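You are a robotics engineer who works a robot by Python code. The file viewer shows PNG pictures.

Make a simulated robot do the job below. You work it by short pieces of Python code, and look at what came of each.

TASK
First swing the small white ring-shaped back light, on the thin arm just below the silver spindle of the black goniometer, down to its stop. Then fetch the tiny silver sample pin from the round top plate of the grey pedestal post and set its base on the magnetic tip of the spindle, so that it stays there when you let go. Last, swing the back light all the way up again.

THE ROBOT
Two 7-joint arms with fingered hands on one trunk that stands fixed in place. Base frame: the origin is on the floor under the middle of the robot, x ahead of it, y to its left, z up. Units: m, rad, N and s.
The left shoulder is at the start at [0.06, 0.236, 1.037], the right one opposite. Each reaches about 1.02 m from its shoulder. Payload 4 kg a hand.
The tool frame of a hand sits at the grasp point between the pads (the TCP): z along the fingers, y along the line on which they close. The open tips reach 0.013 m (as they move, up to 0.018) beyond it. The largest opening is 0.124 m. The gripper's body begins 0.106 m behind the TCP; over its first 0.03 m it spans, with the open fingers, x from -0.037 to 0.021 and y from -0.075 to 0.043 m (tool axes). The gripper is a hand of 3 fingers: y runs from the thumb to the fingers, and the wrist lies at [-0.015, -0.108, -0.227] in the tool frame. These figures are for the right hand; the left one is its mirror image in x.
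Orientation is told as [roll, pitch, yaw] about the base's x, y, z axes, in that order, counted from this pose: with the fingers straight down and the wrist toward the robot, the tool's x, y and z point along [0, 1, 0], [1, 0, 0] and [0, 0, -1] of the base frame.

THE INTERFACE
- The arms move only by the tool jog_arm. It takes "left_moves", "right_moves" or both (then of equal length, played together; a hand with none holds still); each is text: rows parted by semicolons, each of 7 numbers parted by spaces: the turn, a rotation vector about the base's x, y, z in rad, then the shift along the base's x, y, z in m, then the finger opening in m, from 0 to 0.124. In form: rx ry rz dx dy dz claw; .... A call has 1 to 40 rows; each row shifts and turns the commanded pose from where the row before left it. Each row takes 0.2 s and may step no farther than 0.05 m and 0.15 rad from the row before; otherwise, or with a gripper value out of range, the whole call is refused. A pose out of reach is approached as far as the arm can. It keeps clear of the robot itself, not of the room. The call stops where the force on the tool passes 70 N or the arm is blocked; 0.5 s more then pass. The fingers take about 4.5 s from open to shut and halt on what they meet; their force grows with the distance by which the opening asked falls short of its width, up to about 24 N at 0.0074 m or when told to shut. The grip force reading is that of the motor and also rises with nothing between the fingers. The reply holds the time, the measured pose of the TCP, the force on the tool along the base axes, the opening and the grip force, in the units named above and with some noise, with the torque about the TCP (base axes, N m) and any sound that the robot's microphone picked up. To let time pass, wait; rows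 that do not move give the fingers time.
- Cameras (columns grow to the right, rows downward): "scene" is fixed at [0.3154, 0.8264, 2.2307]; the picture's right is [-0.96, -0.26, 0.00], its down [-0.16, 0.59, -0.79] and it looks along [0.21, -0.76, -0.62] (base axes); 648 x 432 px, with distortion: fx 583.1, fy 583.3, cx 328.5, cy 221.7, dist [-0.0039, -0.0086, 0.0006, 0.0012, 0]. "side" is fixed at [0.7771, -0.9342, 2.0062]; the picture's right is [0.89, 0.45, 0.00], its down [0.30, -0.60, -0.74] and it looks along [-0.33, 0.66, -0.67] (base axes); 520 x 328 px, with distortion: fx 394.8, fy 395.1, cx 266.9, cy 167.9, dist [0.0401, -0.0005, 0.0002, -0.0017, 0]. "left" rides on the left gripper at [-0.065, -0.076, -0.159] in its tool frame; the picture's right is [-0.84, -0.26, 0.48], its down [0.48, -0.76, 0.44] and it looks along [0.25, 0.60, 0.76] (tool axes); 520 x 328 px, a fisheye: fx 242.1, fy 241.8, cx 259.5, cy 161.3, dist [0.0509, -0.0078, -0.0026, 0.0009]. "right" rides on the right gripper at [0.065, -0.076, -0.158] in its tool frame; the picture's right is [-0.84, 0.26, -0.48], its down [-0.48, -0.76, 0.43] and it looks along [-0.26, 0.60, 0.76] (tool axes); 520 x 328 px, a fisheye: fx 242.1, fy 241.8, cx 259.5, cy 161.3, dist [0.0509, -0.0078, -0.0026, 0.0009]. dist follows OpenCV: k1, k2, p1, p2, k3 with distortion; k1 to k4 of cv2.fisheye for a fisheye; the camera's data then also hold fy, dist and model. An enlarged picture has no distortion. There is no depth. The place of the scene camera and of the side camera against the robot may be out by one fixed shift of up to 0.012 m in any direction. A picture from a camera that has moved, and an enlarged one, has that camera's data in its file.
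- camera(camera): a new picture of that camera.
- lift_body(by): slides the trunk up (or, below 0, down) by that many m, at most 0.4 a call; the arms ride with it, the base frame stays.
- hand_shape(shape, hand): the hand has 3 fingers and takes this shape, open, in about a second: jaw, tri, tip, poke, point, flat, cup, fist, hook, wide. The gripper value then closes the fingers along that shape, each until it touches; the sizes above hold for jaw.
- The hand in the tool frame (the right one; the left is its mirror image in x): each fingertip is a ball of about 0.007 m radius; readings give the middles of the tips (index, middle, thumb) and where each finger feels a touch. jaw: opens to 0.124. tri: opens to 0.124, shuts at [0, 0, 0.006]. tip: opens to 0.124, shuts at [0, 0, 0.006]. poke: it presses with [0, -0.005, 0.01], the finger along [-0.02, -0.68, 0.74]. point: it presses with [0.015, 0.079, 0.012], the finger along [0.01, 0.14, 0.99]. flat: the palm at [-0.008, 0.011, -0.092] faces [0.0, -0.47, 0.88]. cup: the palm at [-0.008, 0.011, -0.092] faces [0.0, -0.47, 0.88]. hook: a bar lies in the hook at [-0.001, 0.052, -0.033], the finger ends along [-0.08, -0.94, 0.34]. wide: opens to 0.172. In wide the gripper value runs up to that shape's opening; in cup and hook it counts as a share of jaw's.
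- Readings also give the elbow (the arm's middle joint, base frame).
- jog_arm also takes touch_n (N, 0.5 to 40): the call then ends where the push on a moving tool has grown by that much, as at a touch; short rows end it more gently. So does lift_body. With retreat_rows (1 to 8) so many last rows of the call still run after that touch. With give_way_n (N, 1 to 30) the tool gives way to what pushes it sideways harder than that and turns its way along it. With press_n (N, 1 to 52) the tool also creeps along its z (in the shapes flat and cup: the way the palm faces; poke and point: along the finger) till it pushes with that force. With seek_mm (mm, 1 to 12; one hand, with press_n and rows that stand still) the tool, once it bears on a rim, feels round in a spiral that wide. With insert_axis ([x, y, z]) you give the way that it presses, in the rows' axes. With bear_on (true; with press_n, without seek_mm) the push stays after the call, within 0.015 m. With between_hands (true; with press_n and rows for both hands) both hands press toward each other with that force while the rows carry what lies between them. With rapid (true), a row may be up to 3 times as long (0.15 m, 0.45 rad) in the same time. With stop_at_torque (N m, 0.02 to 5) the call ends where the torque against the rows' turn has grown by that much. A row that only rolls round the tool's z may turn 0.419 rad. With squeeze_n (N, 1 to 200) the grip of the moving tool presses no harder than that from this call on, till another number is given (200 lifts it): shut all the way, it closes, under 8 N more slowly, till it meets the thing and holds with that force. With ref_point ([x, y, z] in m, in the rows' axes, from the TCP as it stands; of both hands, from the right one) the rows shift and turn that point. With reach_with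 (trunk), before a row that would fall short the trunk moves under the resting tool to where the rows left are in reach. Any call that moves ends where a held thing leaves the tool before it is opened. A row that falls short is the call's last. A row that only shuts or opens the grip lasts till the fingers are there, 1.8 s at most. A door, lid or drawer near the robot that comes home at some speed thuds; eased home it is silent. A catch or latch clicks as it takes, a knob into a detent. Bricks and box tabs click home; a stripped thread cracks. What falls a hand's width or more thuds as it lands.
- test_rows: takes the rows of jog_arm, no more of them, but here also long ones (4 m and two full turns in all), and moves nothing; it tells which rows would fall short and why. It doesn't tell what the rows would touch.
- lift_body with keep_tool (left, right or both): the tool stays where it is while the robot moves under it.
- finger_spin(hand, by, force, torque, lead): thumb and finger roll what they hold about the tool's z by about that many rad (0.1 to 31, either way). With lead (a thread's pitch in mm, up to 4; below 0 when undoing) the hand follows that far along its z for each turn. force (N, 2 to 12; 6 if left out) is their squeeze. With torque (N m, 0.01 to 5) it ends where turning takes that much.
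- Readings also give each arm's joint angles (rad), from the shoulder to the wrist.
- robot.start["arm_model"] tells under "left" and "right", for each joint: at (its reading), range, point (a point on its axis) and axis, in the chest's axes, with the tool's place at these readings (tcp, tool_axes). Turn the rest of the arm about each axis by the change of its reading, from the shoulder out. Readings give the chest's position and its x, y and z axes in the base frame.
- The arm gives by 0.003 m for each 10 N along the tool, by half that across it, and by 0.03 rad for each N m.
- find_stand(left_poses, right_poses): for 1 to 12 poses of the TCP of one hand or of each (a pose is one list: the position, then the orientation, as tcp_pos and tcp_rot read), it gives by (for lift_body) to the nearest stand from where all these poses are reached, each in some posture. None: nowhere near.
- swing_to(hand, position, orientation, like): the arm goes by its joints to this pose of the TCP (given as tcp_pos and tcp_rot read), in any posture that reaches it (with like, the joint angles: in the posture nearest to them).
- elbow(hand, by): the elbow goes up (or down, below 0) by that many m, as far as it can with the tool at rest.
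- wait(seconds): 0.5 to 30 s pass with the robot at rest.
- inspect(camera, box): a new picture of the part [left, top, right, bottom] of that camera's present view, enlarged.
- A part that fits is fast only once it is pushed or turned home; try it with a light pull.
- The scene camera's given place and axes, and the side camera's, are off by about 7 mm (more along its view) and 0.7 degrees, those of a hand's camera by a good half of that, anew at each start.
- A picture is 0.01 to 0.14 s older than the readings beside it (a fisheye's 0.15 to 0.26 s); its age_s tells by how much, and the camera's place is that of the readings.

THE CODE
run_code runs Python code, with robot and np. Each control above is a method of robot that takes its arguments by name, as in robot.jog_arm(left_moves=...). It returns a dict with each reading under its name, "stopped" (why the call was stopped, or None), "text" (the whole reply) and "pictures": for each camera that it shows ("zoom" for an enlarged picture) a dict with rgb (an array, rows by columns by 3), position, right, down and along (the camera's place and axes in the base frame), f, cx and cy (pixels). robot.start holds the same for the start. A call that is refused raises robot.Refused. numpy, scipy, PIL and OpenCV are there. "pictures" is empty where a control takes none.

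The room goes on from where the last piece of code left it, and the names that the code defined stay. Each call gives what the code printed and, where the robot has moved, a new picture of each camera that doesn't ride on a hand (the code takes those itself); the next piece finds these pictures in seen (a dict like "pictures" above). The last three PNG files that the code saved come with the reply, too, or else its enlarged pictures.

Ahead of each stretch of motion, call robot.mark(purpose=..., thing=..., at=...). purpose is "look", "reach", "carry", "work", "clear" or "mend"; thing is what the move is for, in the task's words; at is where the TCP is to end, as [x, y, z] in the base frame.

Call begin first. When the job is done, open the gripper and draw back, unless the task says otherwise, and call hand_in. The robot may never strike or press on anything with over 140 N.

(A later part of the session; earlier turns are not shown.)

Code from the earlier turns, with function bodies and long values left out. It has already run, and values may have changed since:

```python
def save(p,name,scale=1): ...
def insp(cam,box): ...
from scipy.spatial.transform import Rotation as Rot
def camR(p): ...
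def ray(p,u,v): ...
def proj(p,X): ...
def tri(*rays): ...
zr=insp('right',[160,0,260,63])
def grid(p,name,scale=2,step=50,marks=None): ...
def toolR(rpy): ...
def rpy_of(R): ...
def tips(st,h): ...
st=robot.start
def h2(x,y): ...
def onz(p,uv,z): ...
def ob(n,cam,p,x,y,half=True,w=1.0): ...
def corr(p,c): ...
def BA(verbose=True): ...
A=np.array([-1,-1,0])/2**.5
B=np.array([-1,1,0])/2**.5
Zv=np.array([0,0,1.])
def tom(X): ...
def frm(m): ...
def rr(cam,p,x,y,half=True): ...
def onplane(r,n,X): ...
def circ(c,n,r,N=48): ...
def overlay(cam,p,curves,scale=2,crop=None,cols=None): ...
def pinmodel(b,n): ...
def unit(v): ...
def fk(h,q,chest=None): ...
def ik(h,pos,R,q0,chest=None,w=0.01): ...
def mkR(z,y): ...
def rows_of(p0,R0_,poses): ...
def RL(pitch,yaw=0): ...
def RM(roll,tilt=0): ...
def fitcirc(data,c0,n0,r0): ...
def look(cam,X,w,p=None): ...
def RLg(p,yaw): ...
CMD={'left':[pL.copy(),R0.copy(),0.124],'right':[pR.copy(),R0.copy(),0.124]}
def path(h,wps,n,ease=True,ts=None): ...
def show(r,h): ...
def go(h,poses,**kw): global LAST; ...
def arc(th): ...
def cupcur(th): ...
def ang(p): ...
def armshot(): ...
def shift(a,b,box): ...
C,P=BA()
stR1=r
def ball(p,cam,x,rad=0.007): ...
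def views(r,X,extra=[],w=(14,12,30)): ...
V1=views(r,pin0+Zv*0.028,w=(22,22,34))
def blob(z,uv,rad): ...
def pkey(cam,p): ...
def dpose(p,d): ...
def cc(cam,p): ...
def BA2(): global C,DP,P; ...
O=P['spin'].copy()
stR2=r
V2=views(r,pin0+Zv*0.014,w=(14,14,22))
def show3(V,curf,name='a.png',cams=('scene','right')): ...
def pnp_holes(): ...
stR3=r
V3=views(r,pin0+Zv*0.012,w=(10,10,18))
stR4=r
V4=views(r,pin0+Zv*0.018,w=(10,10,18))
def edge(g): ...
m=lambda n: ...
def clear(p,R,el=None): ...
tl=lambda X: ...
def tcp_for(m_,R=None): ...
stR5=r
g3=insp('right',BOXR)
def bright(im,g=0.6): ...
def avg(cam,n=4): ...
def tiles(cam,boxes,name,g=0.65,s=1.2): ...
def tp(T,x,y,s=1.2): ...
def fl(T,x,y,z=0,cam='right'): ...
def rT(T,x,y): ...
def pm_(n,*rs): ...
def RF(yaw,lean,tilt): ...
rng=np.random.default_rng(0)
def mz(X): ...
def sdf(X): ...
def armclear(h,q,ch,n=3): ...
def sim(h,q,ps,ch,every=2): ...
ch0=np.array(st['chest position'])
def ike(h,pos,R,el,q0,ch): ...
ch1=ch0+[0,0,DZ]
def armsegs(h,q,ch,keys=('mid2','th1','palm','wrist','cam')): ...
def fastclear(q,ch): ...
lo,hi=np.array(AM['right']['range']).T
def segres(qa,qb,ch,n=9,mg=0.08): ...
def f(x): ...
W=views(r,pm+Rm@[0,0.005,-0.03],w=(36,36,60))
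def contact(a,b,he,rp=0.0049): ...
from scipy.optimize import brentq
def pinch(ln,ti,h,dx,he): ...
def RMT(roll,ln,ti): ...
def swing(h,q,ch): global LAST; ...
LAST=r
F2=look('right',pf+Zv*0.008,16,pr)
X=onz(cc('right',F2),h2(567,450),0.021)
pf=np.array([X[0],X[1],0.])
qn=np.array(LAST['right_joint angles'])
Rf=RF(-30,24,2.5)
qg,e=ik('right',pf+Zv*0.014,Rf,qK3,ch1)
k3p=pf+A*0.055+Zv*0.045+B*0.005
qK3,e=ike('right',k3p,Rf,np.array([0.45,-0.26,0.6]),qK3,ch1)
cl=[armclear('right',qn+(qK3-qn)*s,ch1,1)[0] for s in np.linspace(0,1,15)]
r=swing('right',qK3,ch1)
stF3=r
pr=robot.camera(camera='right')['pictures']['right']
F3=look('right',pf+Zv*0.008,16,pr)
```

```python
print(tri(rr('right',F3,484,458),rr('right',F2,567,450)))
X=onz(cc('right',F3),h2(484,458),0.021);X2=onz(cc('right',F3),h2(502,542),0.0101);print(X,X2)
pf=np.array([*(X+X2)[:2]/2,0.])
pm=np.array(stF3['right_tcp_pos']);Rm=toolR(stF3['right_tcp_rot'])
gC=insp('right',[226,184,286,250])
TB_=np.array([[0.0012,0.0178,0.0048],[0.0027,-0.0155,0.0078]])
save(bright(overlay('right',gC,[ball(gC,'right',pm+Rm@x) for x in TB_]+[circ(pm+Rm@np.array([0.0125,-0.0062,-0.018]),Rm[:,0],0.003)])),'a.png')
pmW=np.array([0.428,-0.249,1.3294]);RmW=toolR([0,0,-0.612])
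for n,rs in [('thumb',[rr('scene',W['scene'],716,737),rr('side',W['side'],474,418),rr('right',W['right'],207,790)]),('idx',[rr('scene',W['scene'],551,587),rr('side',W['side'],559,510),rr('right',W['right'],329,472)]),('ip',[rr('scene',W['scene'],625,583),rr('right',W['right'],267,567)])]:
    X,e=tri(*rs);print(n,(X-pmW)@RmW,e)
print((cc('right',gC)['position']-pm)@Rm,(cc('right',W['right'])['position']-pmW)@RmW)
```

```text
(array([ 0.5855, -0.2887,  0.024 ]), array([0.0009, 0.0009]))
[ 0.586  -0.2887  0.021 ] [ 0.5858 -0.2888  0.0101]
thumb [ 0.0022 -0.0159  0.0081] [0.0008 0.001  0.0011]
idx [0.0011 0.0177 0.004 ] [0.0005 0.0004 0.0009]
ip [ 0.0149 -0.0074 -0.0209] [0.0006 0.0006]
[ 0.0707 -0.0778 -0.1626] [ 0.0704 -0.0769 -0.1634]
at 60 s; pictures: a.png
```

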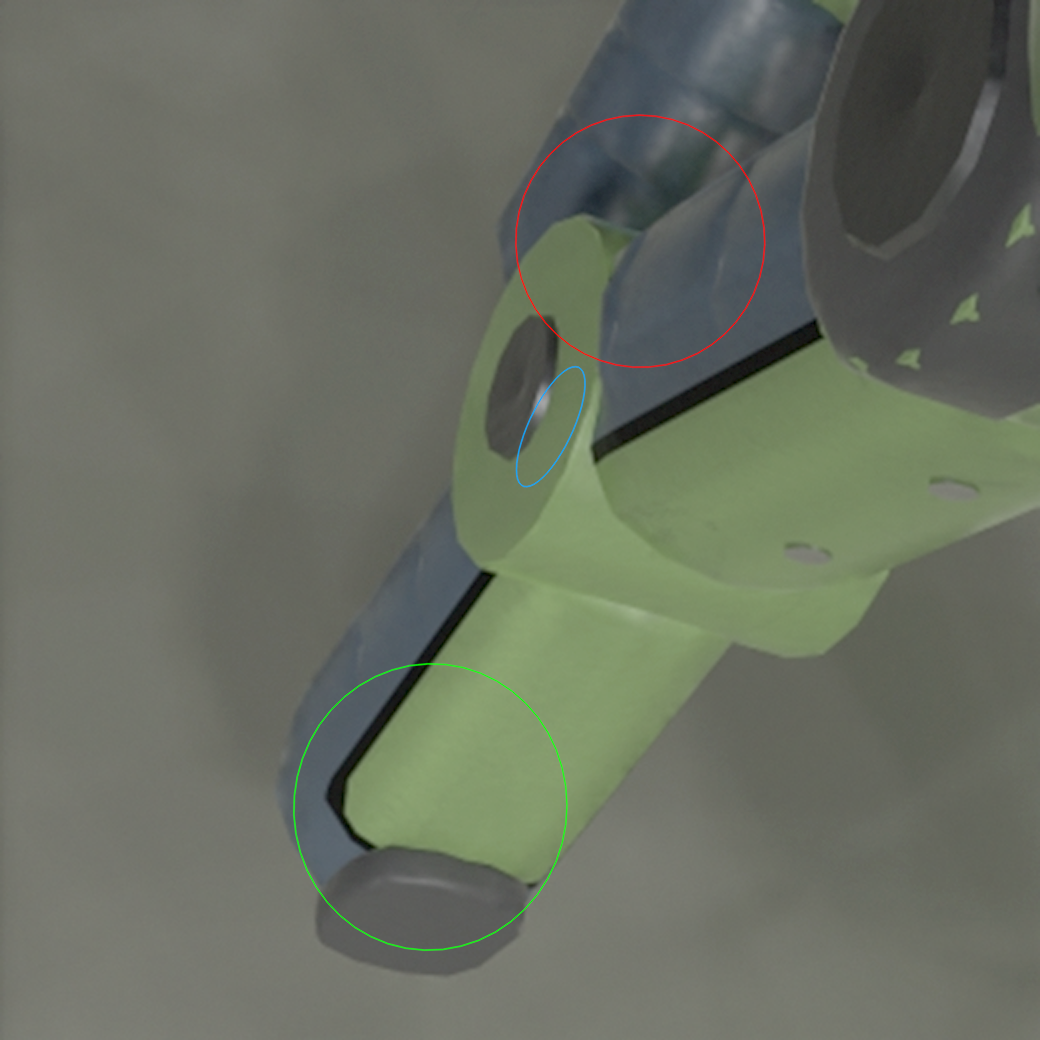

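```python
q_=cc('right',gC);BALLC=[]
for uv,zt in [((622,237),0.0048),((416,787),0.0082)]:
    X=onplane(rr('right',gC,*uv),Rm[:,2],pm+Rm[:,2]*zt);print((X-pm)@Rm);BALLC.append((X-q_['position'])@camR(q_))
BALLC=np.array(BALLC)
def ballsW(p): q=cc('right',p);return q['position']+BALLC@camR(q).T
Ryf=RF(-30,0,0)
bw=ballsW(gC);print((bw-pf)@Ryf)
want=pf+Ryf@[-0.019,0,0];mid=bw.mean(0);d=want-mid;d[2]=0.007-bw[1,2]+0.0005
t4=CMD['right'][0]+d
ps=path('right',[(t4+Zv*0.004,Rf,0.02)],7)+[(t4+Zv*h,Rf,0.02) for h in (0.0025,0.0012,0,0,0,0)]
r=go('right',ps,touch_n=6);stF4=r
F4=look('right',pf+Zv*0.008,16);save(bright(overlay('right',F4,pinmodel(pf,Zv))),'c.png')
print((ballsW(F4)-pf)@Ryf)
```

```text
[0.0023 0.0175 0.0048]
[ 0.0036 -0.0148  0.0082]
[[-0.0484  0.0002 -0.0406]
 [-0.0457 -0.0322 -0.0394]]
t 63.6 stopped None
 pos [ 0.5737 -0.3083  0.0142] m [ 0.4058  0.0358 -1.3838] rot [0.419, 0.043, -0.53] cmd [ 0.5736 -0.3097  0.0131] [ 0.4189  0.0436 -0.5236]
  right_contact_force [1.1, -0.4, 2.6]
  right_mean force [0.77, 0.5, 2.49]
  right_moment [0.01, -0.03, 0.02]
  right_finger_gap 0.0144
  right_grip_force 0.0
  right_shape tip
  right_fingertips [[0.0004, 0.0175, 0.0052], [-0.0094, -0.0072, -0.0561], [0.0019, -0.0121, 0.0065]]
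  right_touch [[-0.0048, 0.0168, 0.0115], None, None]
  right_joint angles [0.084, 1.634, -0.578, 1.621, -0.241, -0.887, 0.949]
  right_elbow [0.4507, -0.2644, 0.5907]
  right joints allow a turn about the tool's z of [3.491, -5.236]
  trunk travel left (down, up) [-0.02, 0.57]
  chest position [0.0012, 0.0002, 0.6565]
[[-0.0208  0.0166 -0.0107]
 [-0.0181 -0.0158 -0.0095]]
at 64 s; pictures: scene, side, c.png
```

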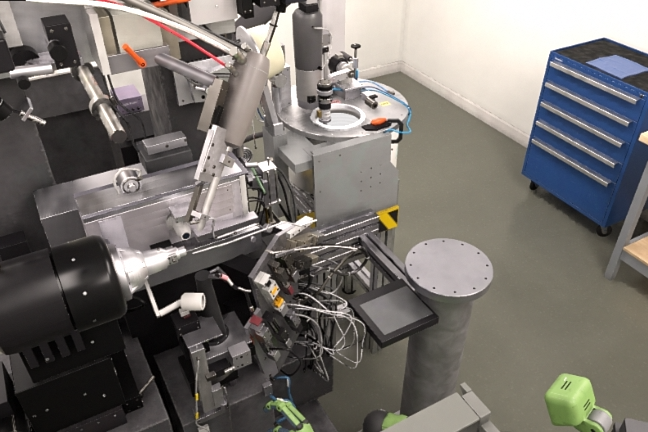

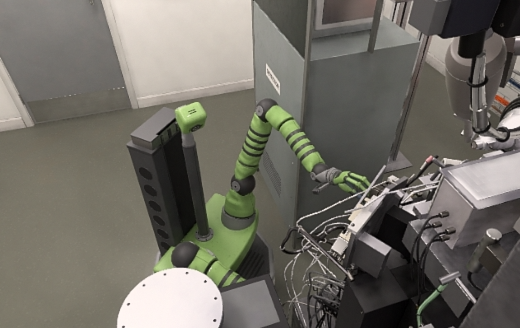

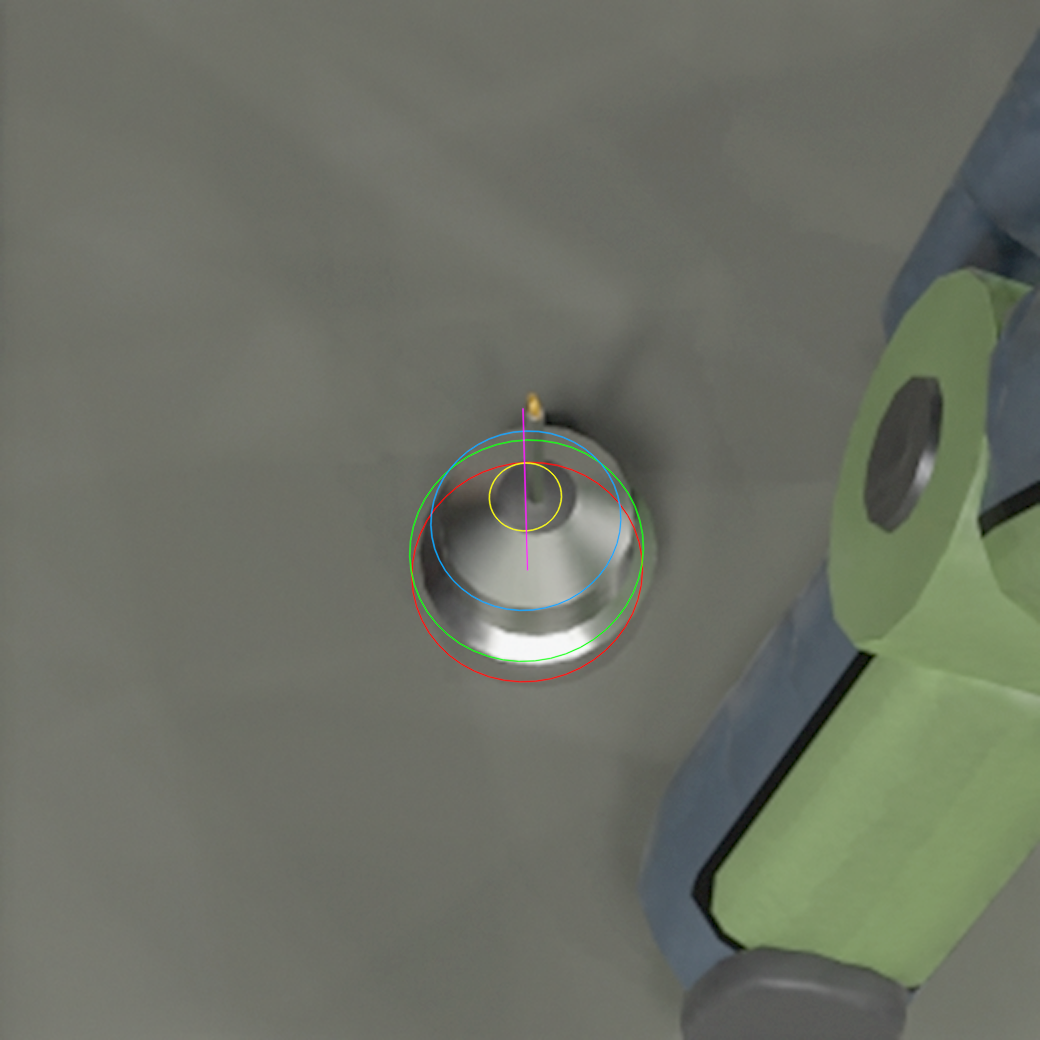

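```python
print(tri(rr('right',F3,484,458),rr('right',F4,534,404),rr('right',F2,567,450)))
zf0=0.002
X=onz(cc('right',F4),h2(534,404),zf0+0.021);X2=onz(cc('right',F4),h2(538,496),zf0+0.0101);print(X,X2)
pf=np.array([*(X+X2)[:2]/2,zf0])
bw=ballsW(F4);print((bw-pf)@Ryf)
prA=robot.camera(camera='right')['pictures']['right']
VO_BOX=[[320,20,410,70],[60,130,160,230],[440,20,520,80],[380,255,450,328],[0,240,60,300]]
VOA=[insp('right',b) for b in VO_BOX]
d=pf+Ryf@[-0.0004,-0.0002,0]-bw.mean(0);d[2]=0.0018
t5=CMD['right'][0]+d;print(d@Ryf)
ps=[(t4+Zv*0.0018,Rf,0.02)];keep=CMD['right'];CMD['right']=list(ps[0]);ps+=path('right',[(t5,Rf,0.02)],7)+[(t5,Rf,0.02)]*2;CMD['right']=keep
r=go('right',ps);stF5=r
F5=insp('right',[226,184,286,250]);save(bright(overlay('right',F5,pinmodel(pf,Zv))),'c.png')
VOB=[insp('right',b) for b in VO_BOX]
print((ballsW(F5)-pf)@Ryf, (np.array(r['right_tcp_pos'])-stF4['right_tcp_pos'])@Ryf)
```

```text
(array([ 0.5853, -0.2888,  0.0239]), array([0.0006, 0.0006, 0.0011]))
[ 0.5851 -0.2891  0.023 ] [ 0.5849 -0.2892  0.0121]
[[-0.02    0.0171 -0.0087]
 [-0.0173 -0.0152 -0.0075]]
[ 0.0182 -0.0011 -0.0018]
t 65.7 stopped None
 pos [ 0.581  -0.2924  0.0145] m [ 0.3894  0.0419 -1.3835] rot [0.414, 0.045, -0.531] cmd [ 0.5817 -0.2933  0.0149] [ 0.4189  0.0436 -0.5236]
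  right_contact_force [0.0, 0.0, -0.3]
  right_mean force [-0.13, -0.29, -0.32]
  right_moment [0.0, -0.02, 0.02]
  right_finger_gap 0.0151
  right_grip_force 0.1
  right_shape tip
  right_fingertips [[-0.0003, 0.0185, 0.0051], [-0.0092, -0.0073, -0.0556], [0.0018, -0.0145, 0.0079]]
  right_joint angles [0.054, 1.637, -0.565, 1.618, -0.209, -0.866, 0.946]
  right_elbow [0.4511, -0.2545, 0.5869]
  right joints allow a turn about the tool's z of [3.491, -5.236]
  trunk travel left (down, up) [-0.02, 0.57]
  chest position [0.0013, 0.0002, 0.6562]
[[-0.0035  0.0163 -0.0089]
 [-0.0008 -0.016  -0.0077]] [ 0.0174 -0.0016 -0.0003]
at 66 s; pictures: scene, side, c.png
```

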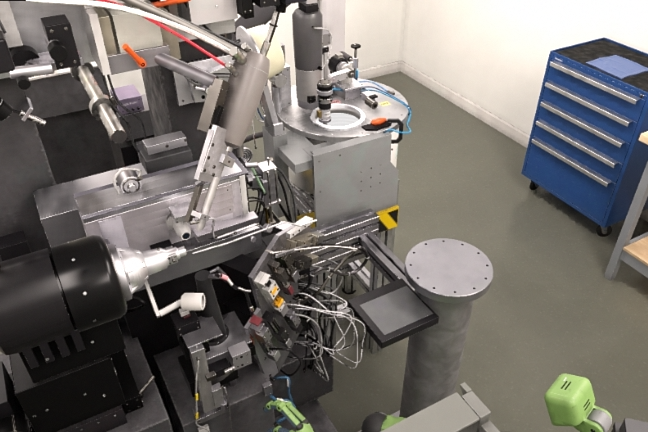

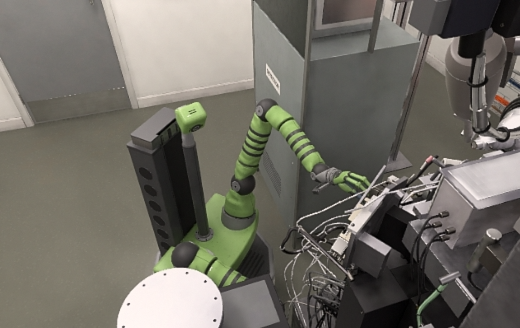

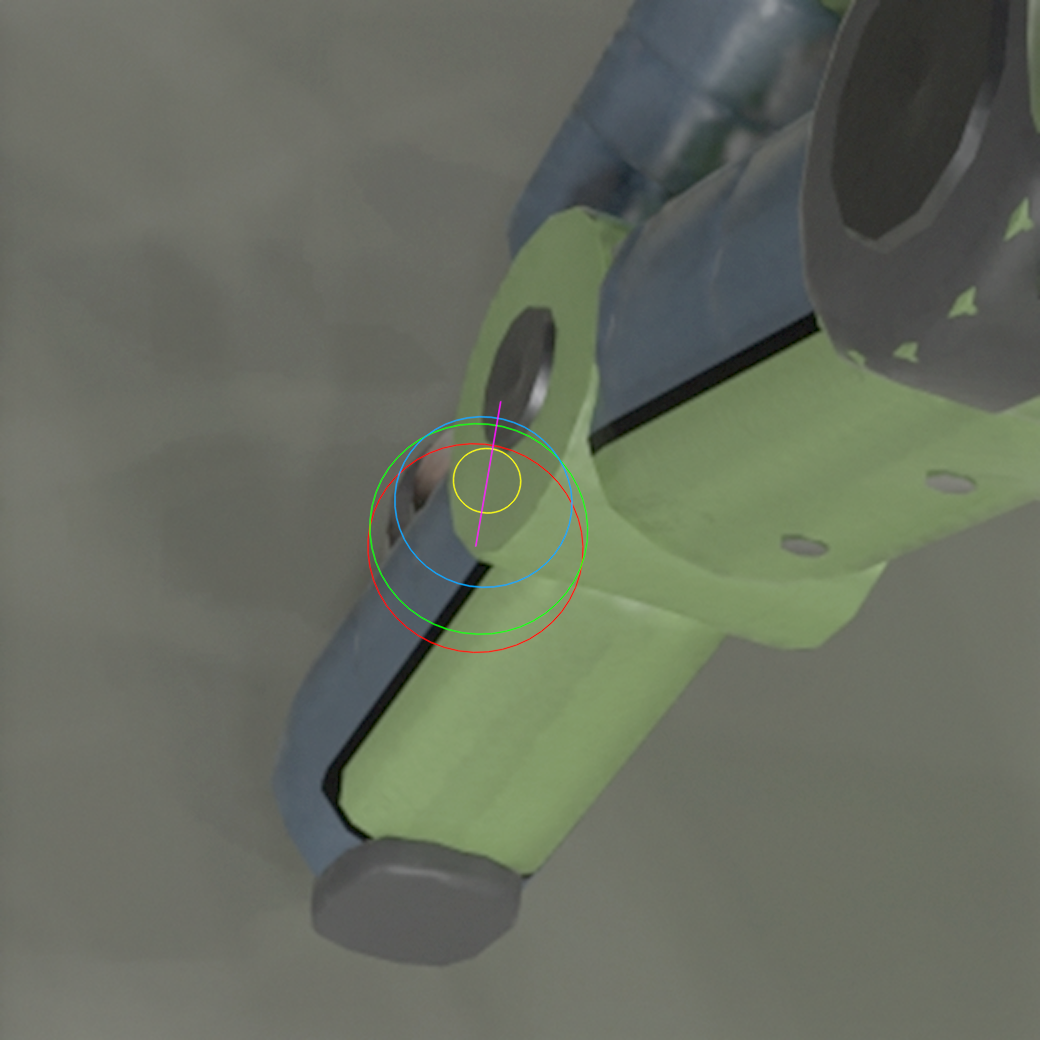

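```python
F6=insp('right',[244,206,262,224])
PINP=[(0,0.0061),(0.003,0.0061),(0.0075,0.005),(0.01,0.002)]
ims=[]
for dxy in [(0,0),(-0.001,-0.0003),(-0.001,-0.001)]:
    ims.append(bright(overlay('right',F6,pinmodel(pf+Ryf@[*dxy,0],Zv)[1:3],4,(190,200,290,320)),0.55))
save(np.hstack(ims),'a.png')
TH=(np.array([.0037,-.0115,.0082]),np.array([.003,-.0035,-.018]));IX=(np.array([.0017,.012,.005]),np.array([.004,.026,-.014]))
for he in (0.0078,0.009):
    print([(dx,pinch(24,2.5,0.0083,dx,he)[0].tolist()) for dx in (-.003,-.002,-.001,0,.001,.002)],pinch(24,2.5,0.0083,0,he)[1:])
```

```text
[(-0.003, [24.0, 20.0]), (-0.002, [22.0, 16.0]), (-0.001, [22.0, 12.0]), (0, [22.0, 10.0]), (0.001, [24.0, 9.0]), (0.002, [27.0, 11.0])] (np.float64(1.0), array([7.8, 8.9]))
[(-0.003, [23.0, 19.0]), (-0.002, [21.0, 14.0]), (-0.001, [21.0, 9.0]), (0, [20.0, 4.0]), (0.001, [22.0, 1.0]), (0.002, [24.0, 5.0])] (np.float64(1.4), array([7.8, 8.9]))
at 66 s; pictures: a.png
```

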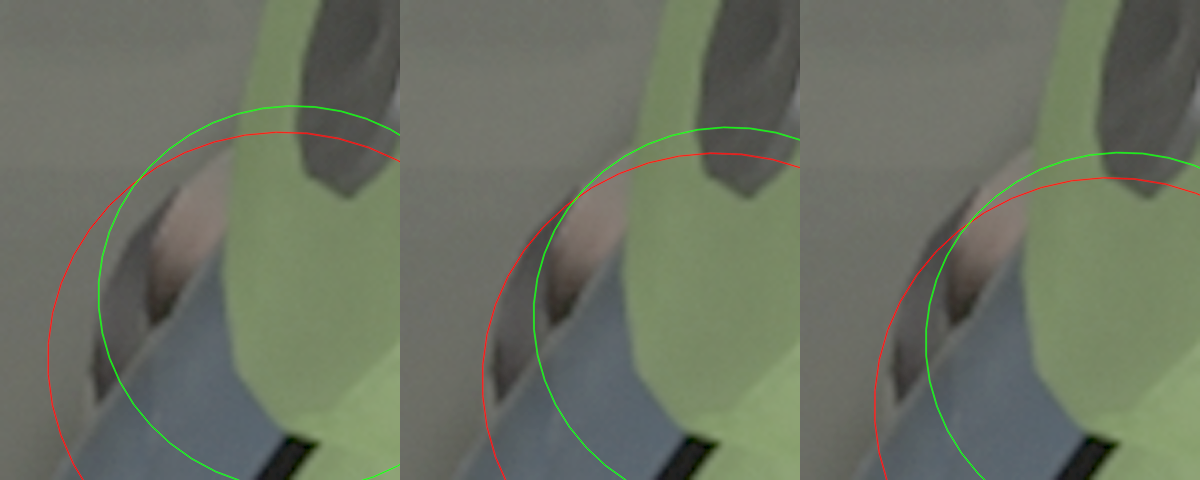

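```python
pf=pf+Ryf@[-0.0013,0,0]
t6=t5+Ryf@[0.0006,-0.0005,0]
r=go('right',[(t6,Rf,0.02),(t6,Rf,0.0),(t6,Rf,0.0),(t6,Rf,0.0),(t6,Rf,0.0)],squeeze_n=7);stF6=r
F7=insp('right',[226,184,286,250]);save(bright(overlay('right',F7,pinmodel(pf,Zv))),'c.png')
```

```text
t 67.7 stopped None
 pos [ 0.5807 -0.2922  0.0163] m [ 0.3895  0.0423 -1.3817] rot [0.414, 0.045, -0.531] cmd [ 0.5816 -0.2925  0.0149] [ 0.4189  0.0436 -0.5236]
  right_contact_force [-0.4, -0.4, -0.1]
  right_mean force [0.16, -0.23, 0.08]
  right_moment [-0.02, 0.01, 0.0]
  right_finger_gap 0.0
  right_grip_force 2.7
  right_shape tip
  right_fingertips [[-0.0005, 0.0084, 0.0045], [-0.0088, -0.0073, -0.0609], [0.001, -0.0017, 0.0056]]
  right_joint angles [0.052, 1.637, -0.565, 1.62, -0.208, -0.866, 0.944]
  right_elbow [0.4537, -0.2551, 0.5862]
  right joints allow a turn about the tool's z of [3.491, -5.236]
  trunk travel left (down, up) [-0.02, 0.57]
  chest position [0.0012, 0.0002, 0.6562]
at 68 s; pictures: scene, side, c.png
```

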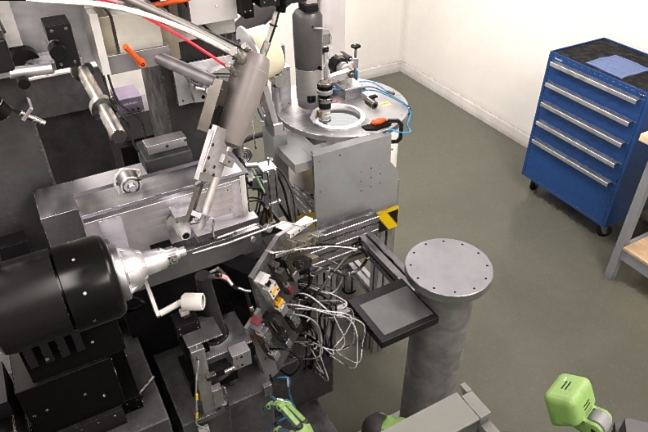

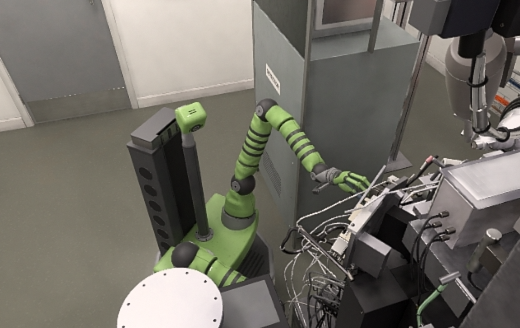

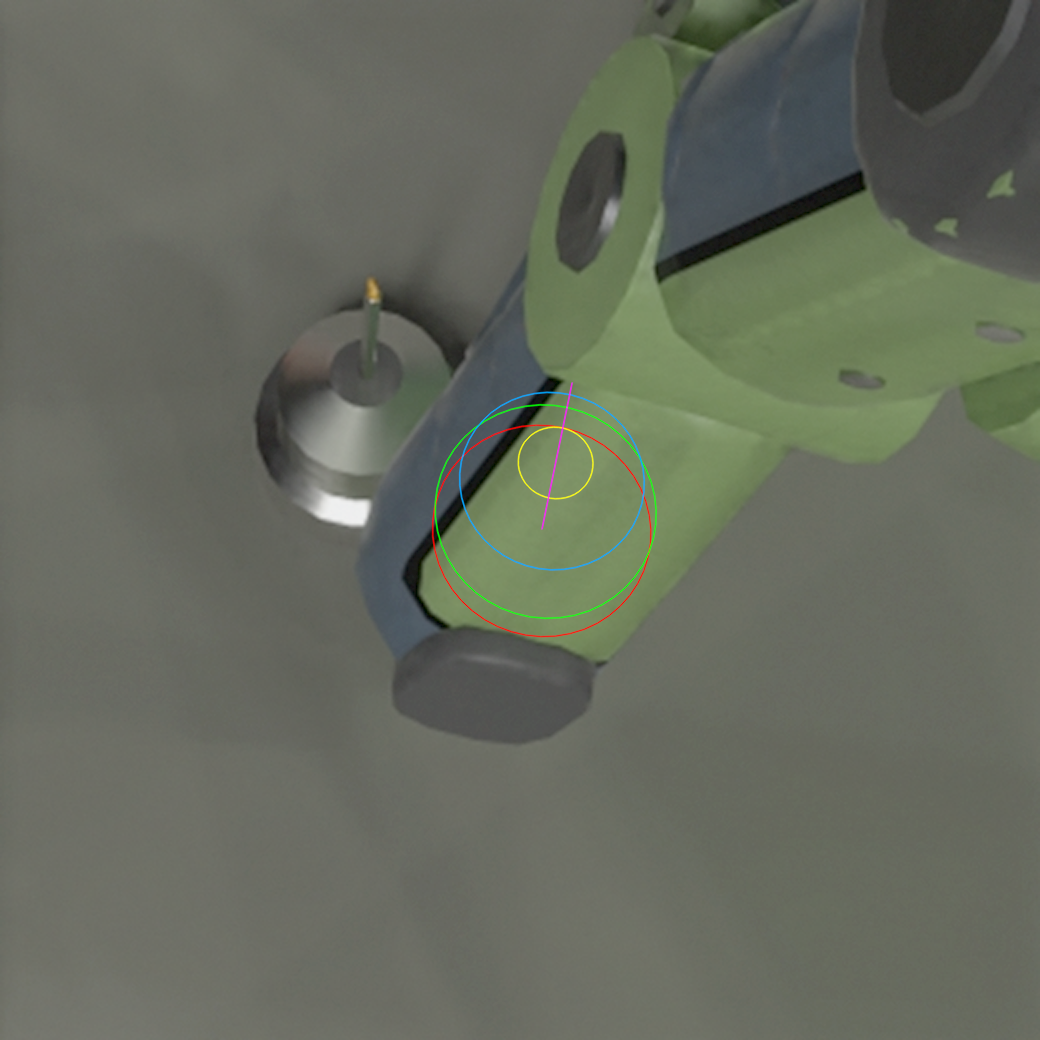

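```python
X=onz(cc('right',F7),h2(372,290),zf0+0.021);X2=onz(cc('right',F7),h2(366,374),zf0+0.0101);print(X,X2,(X2-pf)@Ryf,tom(X2))
print('block lower corner',tri(rr('right',pr,33,573),(frm([0.3465,0.1835,0]),Zv)))
def best_ik(h,p,R,chs=(0,0.1,0.19),n=8):
    out=[]
    for dz in chs:
        for k in range(n):
            g=np.array([rng.uniform(-.8,.8),0.8,rng.uniform(-1.2,1.2),1.1,rng.uniform(-2.5,2.5),rng.uniform(-1,1),rng.uniform(-2.5,2.5)])
            q,e=ik(h,p,R,g,ch0+[0,0,dz],w=0.003)
            if e<0.002: out.append((round(float(np.minimum(q-lo,hi-q).min()),2),dz,np.round(q,2).tolist()))
    return max(out) if out else None
for ln in (45,56,-45,-56):
    for ro in range(-180,180,15):
        R=RMT(ro,ln,2);p=O+A*0.0065-R@[0.001,0,0.004];c=clear(p,R)
        if c[0][0]>0.002: print(ln,ro,c[:2],best_ik('right',p,R,n=4))
```

```text
[ 0.5916 -0.2816  0.023 ] [ 0.5915 -0.2816  0.0121] [ 0.0111  0.0019 -0.0101] [ 0.3744  0.0421 -1.3859]
block lower corner (array([ 0.5087, -0.1615,  0.1038]), array([0.0025, 0.0025]))
45 90 [(0.0026, 'idx3', 'btip'), (0.0058, 'mid3', 'btip')] (1.12, 0.19, [-0.1, 0.78, 0.63, 1.21, 1.65, -0.89, 1.08])
45 105 [(0.0078, 'idx3', 'btip'), (0.0083, 'idx2', 'btip')] (0.87, 0.19, [0.04, 0.94, 1.06, 1.03, 1.66, -1.14, 0.94])
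45 120 [(0.0173, 'idx3', 'btip'), (0.0178, 'idx2', 'btip')] (0.48, 0.19, [-0.29, 0.82, 0.23, 0.77, -0.47, 1.04, -2.52])
45 135 [(0.0106, 'th3', 'nozzle'), (0.0139, 'th2', 'nozzle')] None
56 105 [(0.0103, 'idx3', 'btip'), (0.0108, 'idx2', 'btip')] (0.84, 0.19, [-0.32, 0.85, 0.36, 0.87, -1.03, 1.06, -2.16])
56 120 [(0.0222, 'idx3', 'btip'), (0.0227, 'idx2', 'btip')] (0.44, 0.19, [-0.19, 1.14, 1.34, 0.47, -1.64, 1.5, -2.27])
56 135 [(0.0146, 'th3', 'nozzle'), (0.017, 'th2', 'nozzle')] None
-45 -105 [(0.0074, 'th3', 'btip'), (0.0119, 'th3', 'hex')] (0.95, 0, [-0.9, 0.99, -1.12, 1.28, 0.28, -1.05, 0.03])
-45 -90 [(0.0112, 'mid3', 'nozzle'), (0.0117, 'mid2', 'nozzle')] (1.03, 0, [-0.13, 0.7, 0.44, 1.29, 0.04, -0.98, -0.82])
-56 -105 [(0.0038, 'th3', 'btip'), (0.0104, 'th3', 'hex')] (0.86, 0, [0.04, 0.92, 0.82, 1.23, -0.32, -1.15, -1.2])
-56 -90 [(0.0182, 'mid3', 'nozzle'), (0.0187, 'mid2', 'nozzle')] (1.08, 0, [-0.85, 0.84, -0.74, 1.22, 0.59, -0.93, -0.52])
-56 -75 [(0.0081, 'mid3', 'nozzle'), (0.0086, 'mid2', 'nozzle')] (1.14, 0.1, [-0.95, 0.92, -0.88, 1.35, 0.84, -0.83, -0.39])
at 68 s; pictures: none, as the robot has not moved
```

```python
pf=np.array([*(X+X2)[:2]/2,zf0])
def pinch2(ln,ti,hi_,dx,he,pen=0.001):
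    R=RF(0,ln,ti);Rw=toolR([0,0,0]);mid=R@(TH[0]+IX[0])/2
    p=-mid+Rw[:,0]*dx;p[2]=hi_-(R@IX[0])[2];y=R[:,1];out=[]
    for (a,b) in (TH,IX):
        s=brentq(lambda s:contact(p+R@a+y*s,p+R@b+y*s,he,0.005)[0]-(0.007-pen),-0.006,0.006)
        out.append(contact(p+R@a+y*s,p+R@b+y*s,he,0.005)+(p+R@a+y*s,p+R@b+y*s,s))
    L=unit(out[1][1]-out[0][1]);an=np.degrees([np.arccos(L@out[0][2]),np.arccos(-L@out[1][2])])
    sg=out[0][3]+(out[0][4]-out[0][3])*np.linspace(0,1,100)[:,None]
    return [int(a) for a in an],round(float(np.linalg.norm(sg-[0,0,.021],axis=1).min()-0.0074)*1e3,1),round(float(out[0][3][2])*1e3,1),[round(o[5]*1e3,1) for o in out]
for ln in (24,45,55,60):
  for ti in (-2,1,4):
    for he in (0.0075,0.01):
        print(ln,ti,he,[pinch2(ln,ti,0.0086,dx,he)[0] for dx in (-.002,0,.002,.004,.006)],pinch2(ln,ti,0.0086,0.002,he)[1:])
qn=np.array(LAST['right_joint angles'])
for yw in (-45,-60,-75):
    q,e=ik('right',pf+Zv*0.011,RF(yw,56,0),qn,ch1);print(yw,np.round(q,2),round(e,4),fk('right',q,ch1)[2][3],armclear('right',q,ch1,4))
```

```text
24 -2 0.0075 [[19, 17], [16, 11], [21, 11], [28, 19], [37, 29]] (0.6, 5.7, [0.0, -0.8])
code12:2: RuntimeWarning: invalid value encountered in divide
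  def unit(v): v=np.array(v,float);return v/np.linalg.norm(v)
24 -2 0.01 [[17, 19], [8, 10], [10, 8], [18, 15], [27, 25]] (1.3, 5.6, [-0.8, -0.7])
24 1 0.0075 [[20, 17], [20, 11], [25, 12], [31, 20], [40, 31]] (-0.3, 6.9, [0.4, -0.9])
24 1 0.01 [[16, 18], [11, 10], [14, 8], [22, 16], [30, 26]] (0.6, 6.9, [-0.7, -0.8])
24 4 0.0075 [[23, 17], [24, 11], [28, 13], [35, 22], [43, 33]] (-1.3, 8.1, [0.9, -0.9])
24 4 0.01 [[17, 17], [14, 9], [18, 9], [25, 17], [34, 28]] (-0.2, 8.2, [-0.4, -0.8])
45 -2 0.0075 [[19, 18], [19, 12], [25, 10], [33, 15], [42, 23]] (3.5, 6.9, [0.1, -0.8])
45 -2 0.01 [[20, 21], [10, 13], [8, 8], [15, 10], [24, 17]] (4.2, 6.9, [-0.9, -0.7])
45 1 0.0075 [[22, 17], [24, 11], [31, 11], [39, 17], [46, 26]] (2.4, 8.2, [0.6, -0.9])
45 1 0.01 [[18, 19], [11, 12], [14, 7], [21, 11], [30, 19]] (3.3, 8.2, [-0.7, -0.8])
45 4 0.0075 [[26, 17], [30, 11], [36, 12], [43, 19], [52, 29]] (1.3, 9.3, [1.2, -0.9])
45 4 0.01 [[17, 18], [15, 11], [20, 7], [28, 12], [36, 21]] (2.4, 9.4, [-0.3, -0.8])
55 -2 0.0075 [[20, 18], [20, 12], [26, 10], [34, 13], [43, 20]] (4.8, 7.6, [0.1, -0.8])
55 -2 0.01 [[21, 21], [12, 14], [6, 9], [12, 8], [22, 14]] (5.5, 7.6, [-0.9, -0.7])
55 1 0.0075 [[24, 17], [27, 12], [34, 10], [42, 15], [50, 23]] (3.7, 8.8, [0.6, -0.9])
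55 1 0.01 [[18, 20], [12, 13], [13, 8], [21, 9], [29, 15]] (4.6, 8.8, [-0.7, -0.8])
55 4 0.0075 [[30, 16], [35, 11], [41, 12], [49, 18], [57, 27]] (2.5, 9.9, [1.4, -0.8])
55 4 0.01 [[18, 18], [17, 12], [21, 7], [28, 10], [37, 17]] (3.6, 10.1, [-0.3, -0.7])
60 -2 0.0075 [[20, 18], [22, 13], [27, 10], [34, 12], [43, 18]] (5.4, 7.9, [0.0, -0.8])
60 -2 0.01 [[20, 20], [12, 14], [6, 9], [10, 8], [19, 12]] (6.1, 7.9, [-0.9, -0.7])
60 1 0.0075 [[26, 17], [29, 12], [36, 10], [43, 14], [51, 21]] (4.3, 9.1, [0.6, -0.9])
60 1 0.01 [[18, 20], [12, 13], [12, 8], [19, 8], [28, 13]] (5.2, 9.2, [-0.7, -0.7])
60 4 0.0075 [[33, 16], [38, 12], [44, 11], [51, 17], [59, 26]] (3.1, 10.3, [1.4, -0.8])
60 4 0.01 [[18, 18], [17, 12], [21, 8], [28, 9], [36, 15]] (4.2, 10.4, [-0.4, -0.7])
-45 [ 0.33  1.78 -0.42  1.46 -0.28 -1.32  1.2 ] 0.0001 [ 0.4167 -0.3264  0.4984] [(0.011, 'th1', 'granite'), (0.012, 'idx1', 'granite'), (0.024, 'idx2', 'granite'), (0.027, 'th2', 'granite')]
-60 [ 0.3   1.8  -0.32  1.51  0.01 -1.36  1.16] 0.0001 [ 0.4199 -0.309   0.4966] [(0.008, 'th1', 'granite'), (0.015, 'idx1', 'granite'), (0.026, 'th2', 'granite'), (0.031, 'idx2', 'granite')]
-75 [ 0.26  1.82 -0.22  1.51  0.31 -1.4   1.13] 0.0001 [ 0.4217 -0.2888  0.493 ] [(0.006, 'th1', 'granite'), (0.019, 'idx1', 'granite'), (0.024, 'th2', 'granite'), (0.036, 'idx2', 'granite')]
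at 68 s; pictures: none, as the robot has not moved
```

```python
Rf2=RF(-52,55,-1.5);Ryf=RF(-52,0,0)
offF=CMD['right'][0]-np.array(stF5['right_tcp_pos']);offF[2]=0
mid_t=np.array([0.002,0.002,0.0065])
t7=np.array([*pf[:2],0.0])+Ryf@[-0.02,0,0]-Rf2@mid_t+Zv*0.0125+offF
w1=CMD['right'][0]+A*0.012+Zv*0.006
ps=path('right',[(w1,RF(-36,32,1.5),0.012),(t7,Rf2,0.022)],14)
q=sim('right',LAST['right_joint angles'],ps,ch1,3)
r=go('right',ps);stF7=r
F8=insp('right',[206,184,286,264]);save(bright(overlay('right',F8,pinmodel(pf,Zv)+[ball(F8,'right',x) for x in ballsW(F8)])),'c.png')
print((ballsW(F8)-pf)@Ryf,tips(r,'right')[:,2])
pr=robot.camera(camera='right')['pictures']['right'];save(bright(pr['rgb']),'a.png',2)
```

```text
2 [ 0.579 -0.296  0.017] [ 0.08  1.64 -0.55  1.63 -0.22 -0.92  0.96] 0.0 [ 0.45 -0.27  0.58] [(0.03, 'idx1', 'granite'), (0.031, 'idx2', 'granite')]
5 [ 0.572 -0.301  0.021] [ 0.15  1.64 -0.52  1.65 -0.22 -1.05  1.01] 0.0 [ 0.45 -0.29  0.57] [(0.039, 'idx1', 'granite'), (0.042, 'th1', 'granite')]
8 [ 0.57  -0.301  0.019] [ 0.26  1.7  -0.45  1.61 -0.18 -1.25  1.08] 0.0 [ 0.43 -0.32  0.54] [(0.04, 'th1', 'granite'), (0.041, 'idx1', 'granite')]
11 [ 0.57  -0.297  0.015] [ 0.34  1.76 -0.4   1.55 -0.16 -1.37  1.13] 0.0 [ 0.42 -0.33  0.5 ] [(0.036, 'th1', 'granite'), (0.04, 'idx1', 'granite')]
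13 [ 0.57  -0.296  0.015] [ 0.35  1.78 -0.38  1.54 -0.16 -1.39  1.14] 0.0 [ 0.41 -0.33  0.5 ] [(0.035, 'th1', 'granite'), (0.039, 'idx1', 'granite')]
t 70.8 stopped None
 pos [ 0.5705 -0.2972  0.0135] m [ 0.4003  0.0459 -1.3845] rot [0.958, -0.022, -0.908] cmd [ 0.57   -0.2964  0.0145] [ 0.9599 -0.0262 -0.9076]
  right_contact_force [0.1, 0.3, 0.7]
  right_moment [-0.05, 0.01, 0.01]
  right_finger_gap 0.0202
  right_grip_force 0.1
  right_shape tip
  right_fingertips [[0.0025, 0.0207, 0.0063], [-0.0128, -0.0072, -0.058], [-0.0006, -0.0151, 0.0079]]
  right_joint angles [0.351, 1.772, -0.384, 1.539, -0.164, -1.391, 1.141]
  right_elbow [0.4124, -0.3337, 0.4988]
  right joints allow a turn about the tool's z of [4.189, -5.061]
  trunk travel left (down, up) [-0.02, 0.57]
  chest position [0.0012, 0.0003, 0.6562]
[[-0.0228  0.0158 -0.011 ]
 [-0.0193 -0.0164 -0.0093]] [0.0124 0.0362 0.0081]
at 71 s; pictures: scene, side, c.png, a.png
```

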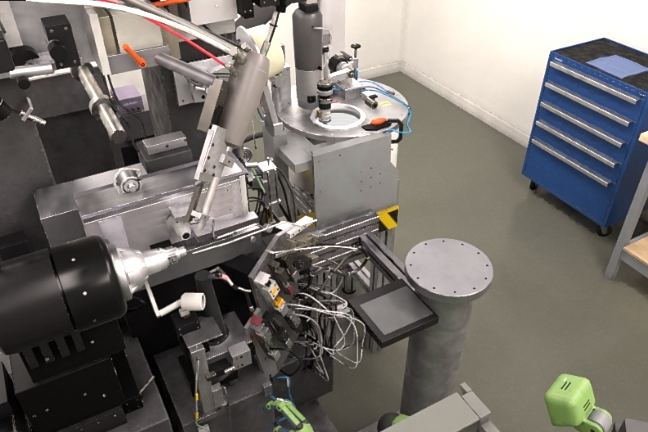

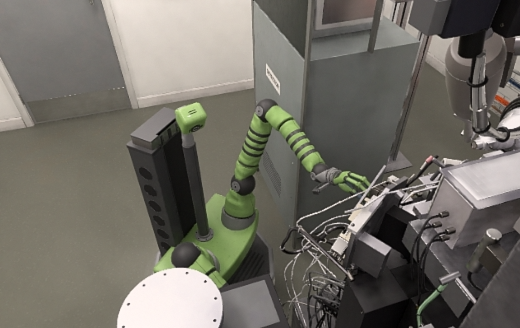

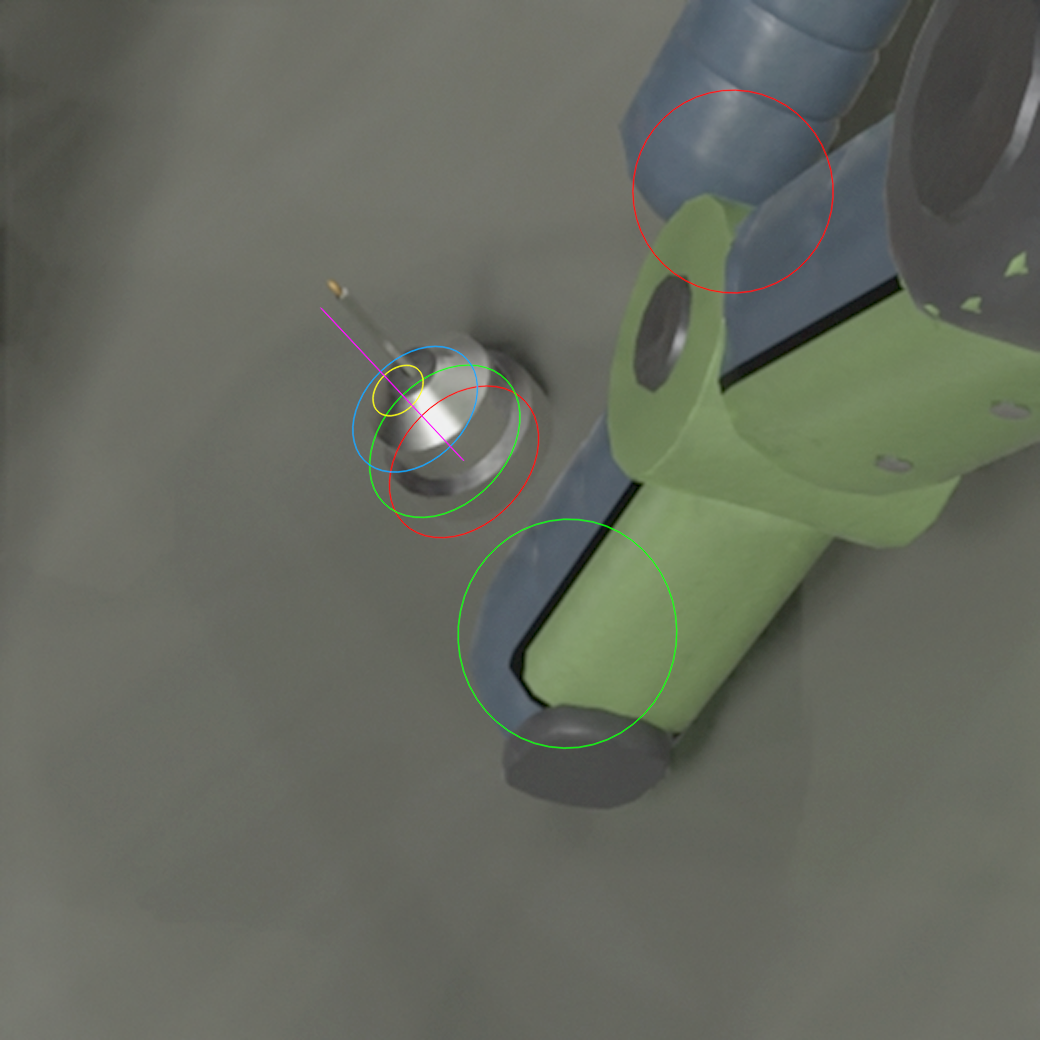

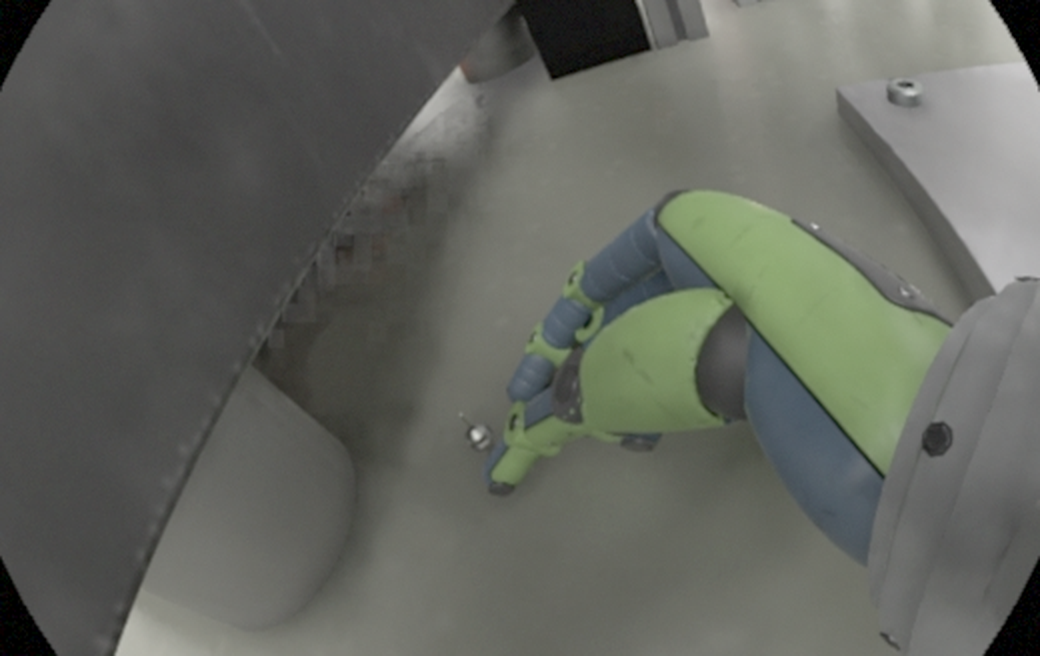

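```python
pm=np.array(stF7['right_tcp_pos']);Rm=toolR(stF7['right_tcp_rot'])
print(tri(rr('right',F8,335,288),rr('right',F7,372,290)),tri(rr('right',F8,411,373),rr('right',F7,366,374)))
# mean camera pose in the tool frame
Ls=[(stR1,V1['right']),(stR2,V2['right']),(stR3,V3['right']),(stR4,V4['right']),(stR5,g3),(stF3,F3),(stF4,F4),(stF5,F5),(stF6,F7),(stF7,F8),(st,zr)]
cp=[];cr=[]
for s_,p_ in Ls:
    q_=corr(p_,C['right']);R_=toolR(s_['right_tcp_rot']);cp.append((q_['position']-s_['right_tcp_pos'])@R_);cr.append(R_.T@camR(q_))
CP=np.mean(cp,0);CR=Rot.from_matrix(cr).mean().as_matrix();print(CP,np.std(cp,0))
def tcp_cam(p):
    q=cc('right',p);R=camR(q)@CR.T;return q['position']-R@CP,R
def toolpt(p,x,y,zt):
    pc,Rc=tcp_cam(p);return (onplane(rr('right',p,x,y),Rc[:,2],pc+Rc[:,2]*zt)-pc)@Rc
print('now idx',toolpt(F8,721,131,0.005),'th',toolpt(F8,582,660,0.008))
print('before',toolpt(F5,632,235,0.005),toolpt(F5,412,780,0.008),'closed th',toolpt(F7,495,565,0.007))
print('jaw open',toolpt(V1['right'],604,198,0.005),toolpt(V1['right'],503,875,0.008),toolpt(V2['right'],445,249,0.005),toolpt(V2['right'],378,866,0.008),'jaw hold',toolpt(V3['right'],374,371,0.005),toolpt(V3['right'],372,778,0.008))
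pc,Rc=tcp_cam(F8);print(pc,pm)
```

```text
(array([ 0.5921, -0.2824,  0.0225]), array([0.0008, 0.0008])) (array([ 0.592 , -0.2824,  0.0115]), array([0.0007, 0.0007]))
[ 0.0694 -0.0782 -0.163 ] [0.0009 0.0008 0.0009]
now idx [0.0026 0.0213 0.005 ] th [ 0.0004 -0.0163  0.008 ]
before [0.     0.0179 0.005 ] [ 0.0023 -0.0148  0.008 ] closed th [ 0.0016 -0.0026  0.007 ]
jaw open [0.008  0.0179 0.005 ] [ 0.001  -0.0194  0.008 ] [0.0079 0.0145 0.005 ] [ 0.0007 -0.0152  0.008 ] jaw hold [0.0079 0.0075 0.005 ] [ 0.0007 -0.0106  0.008 ]
[ 0.5697 -0.2971  0.0143] [ 0.5705 -0.2972  0.0135]
at 71 s; pictures: none, as the robot has not moved
```

```python
zf0=0.0015
X=onz(cc('right',F8),h2(335,288),zf0+0.021);X2=onz(cc('right',F8),h2(411,373),zf0+0.0101);pf=np.array([*(X+X2)[:2]/2,zf0]);print(X,X2)
Rf3=RF(-52,55,3)
dR=Rf3@Rf2.T
bi=pc+dR@Rc@[0.002,0.017,0.005];bt=pc+dR@Rc@[0.0005,-0.013,0.008];print((bi-pf)@Ryf,(bt-pf)@Ryf)
d=pf+Ryf@[-0.015,0,0]-(bi+bt)/2;d[2]=zf0+0.0075-bt[2];print(d)
t8=t7+d
r=go('right',path('right',[(t8,Rf3,0.016)],5)+[(t8,Rf3,0.016)]*3);stF8=r
BX=[216,190,276,250]
F9=insp('right',BX);pc,Rc=tcp_cam(F9)
save(bright(overlay('right',F9,pinmodel(pf,Zv)+[ball(F9,'right',pc+Rc@x) for x in ([0.002,0.018,0.005],[0.0005,-0.013,0.008])])),'c.png')
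```

```text
[ 0.5926 -0.2832  0.0225] [ 0.5923 -0.2831  0.0116]
[-0.0213  0.0139 -0.0107] [-0.0197 -0.0162 -0.0094]
[ 0.005   0.0025 -0.0019]
t 72.7 stopped None
 pos [ 0.5757 -0.2944  0.0119] m [ 0.3946  0.0442 -1.3861] rot [0.959, 0.055, -0.908] cmd [ 0.575  -0.294   0.0126] [ 0.9599  0.0524 -0.9076]
  right_contact_force [-0.2, -0.2, -0.4]
  right_mean force [0.04, 0.07, -0.01]
  right_moment [-0.01, 0.0, -0.01]
  right_finger_gap 0.0164
  right_grip_force 0.0
  right_shape tip
  right_fingertips [[0.0026, 0.019, 0.0058], [-0.014, -0.0081, -0.0578], [-0.0009, -0.0133, 0.0074]]
  right_joint angles [0.353, 1.747, -0.375, 1.539, -0.201, -1.314, 1.194]
  right_elbow [0.4139, -0.3369, 0.5081]
  right joints allow a turn about the tool's z of [4.014, -5.236]
  trunk travel left (down, up) [-0.02, 0.57]
  chest position [0.0012, 0.0004, 0.6562]
at 73 s; pictures: scene, side, c.png
```

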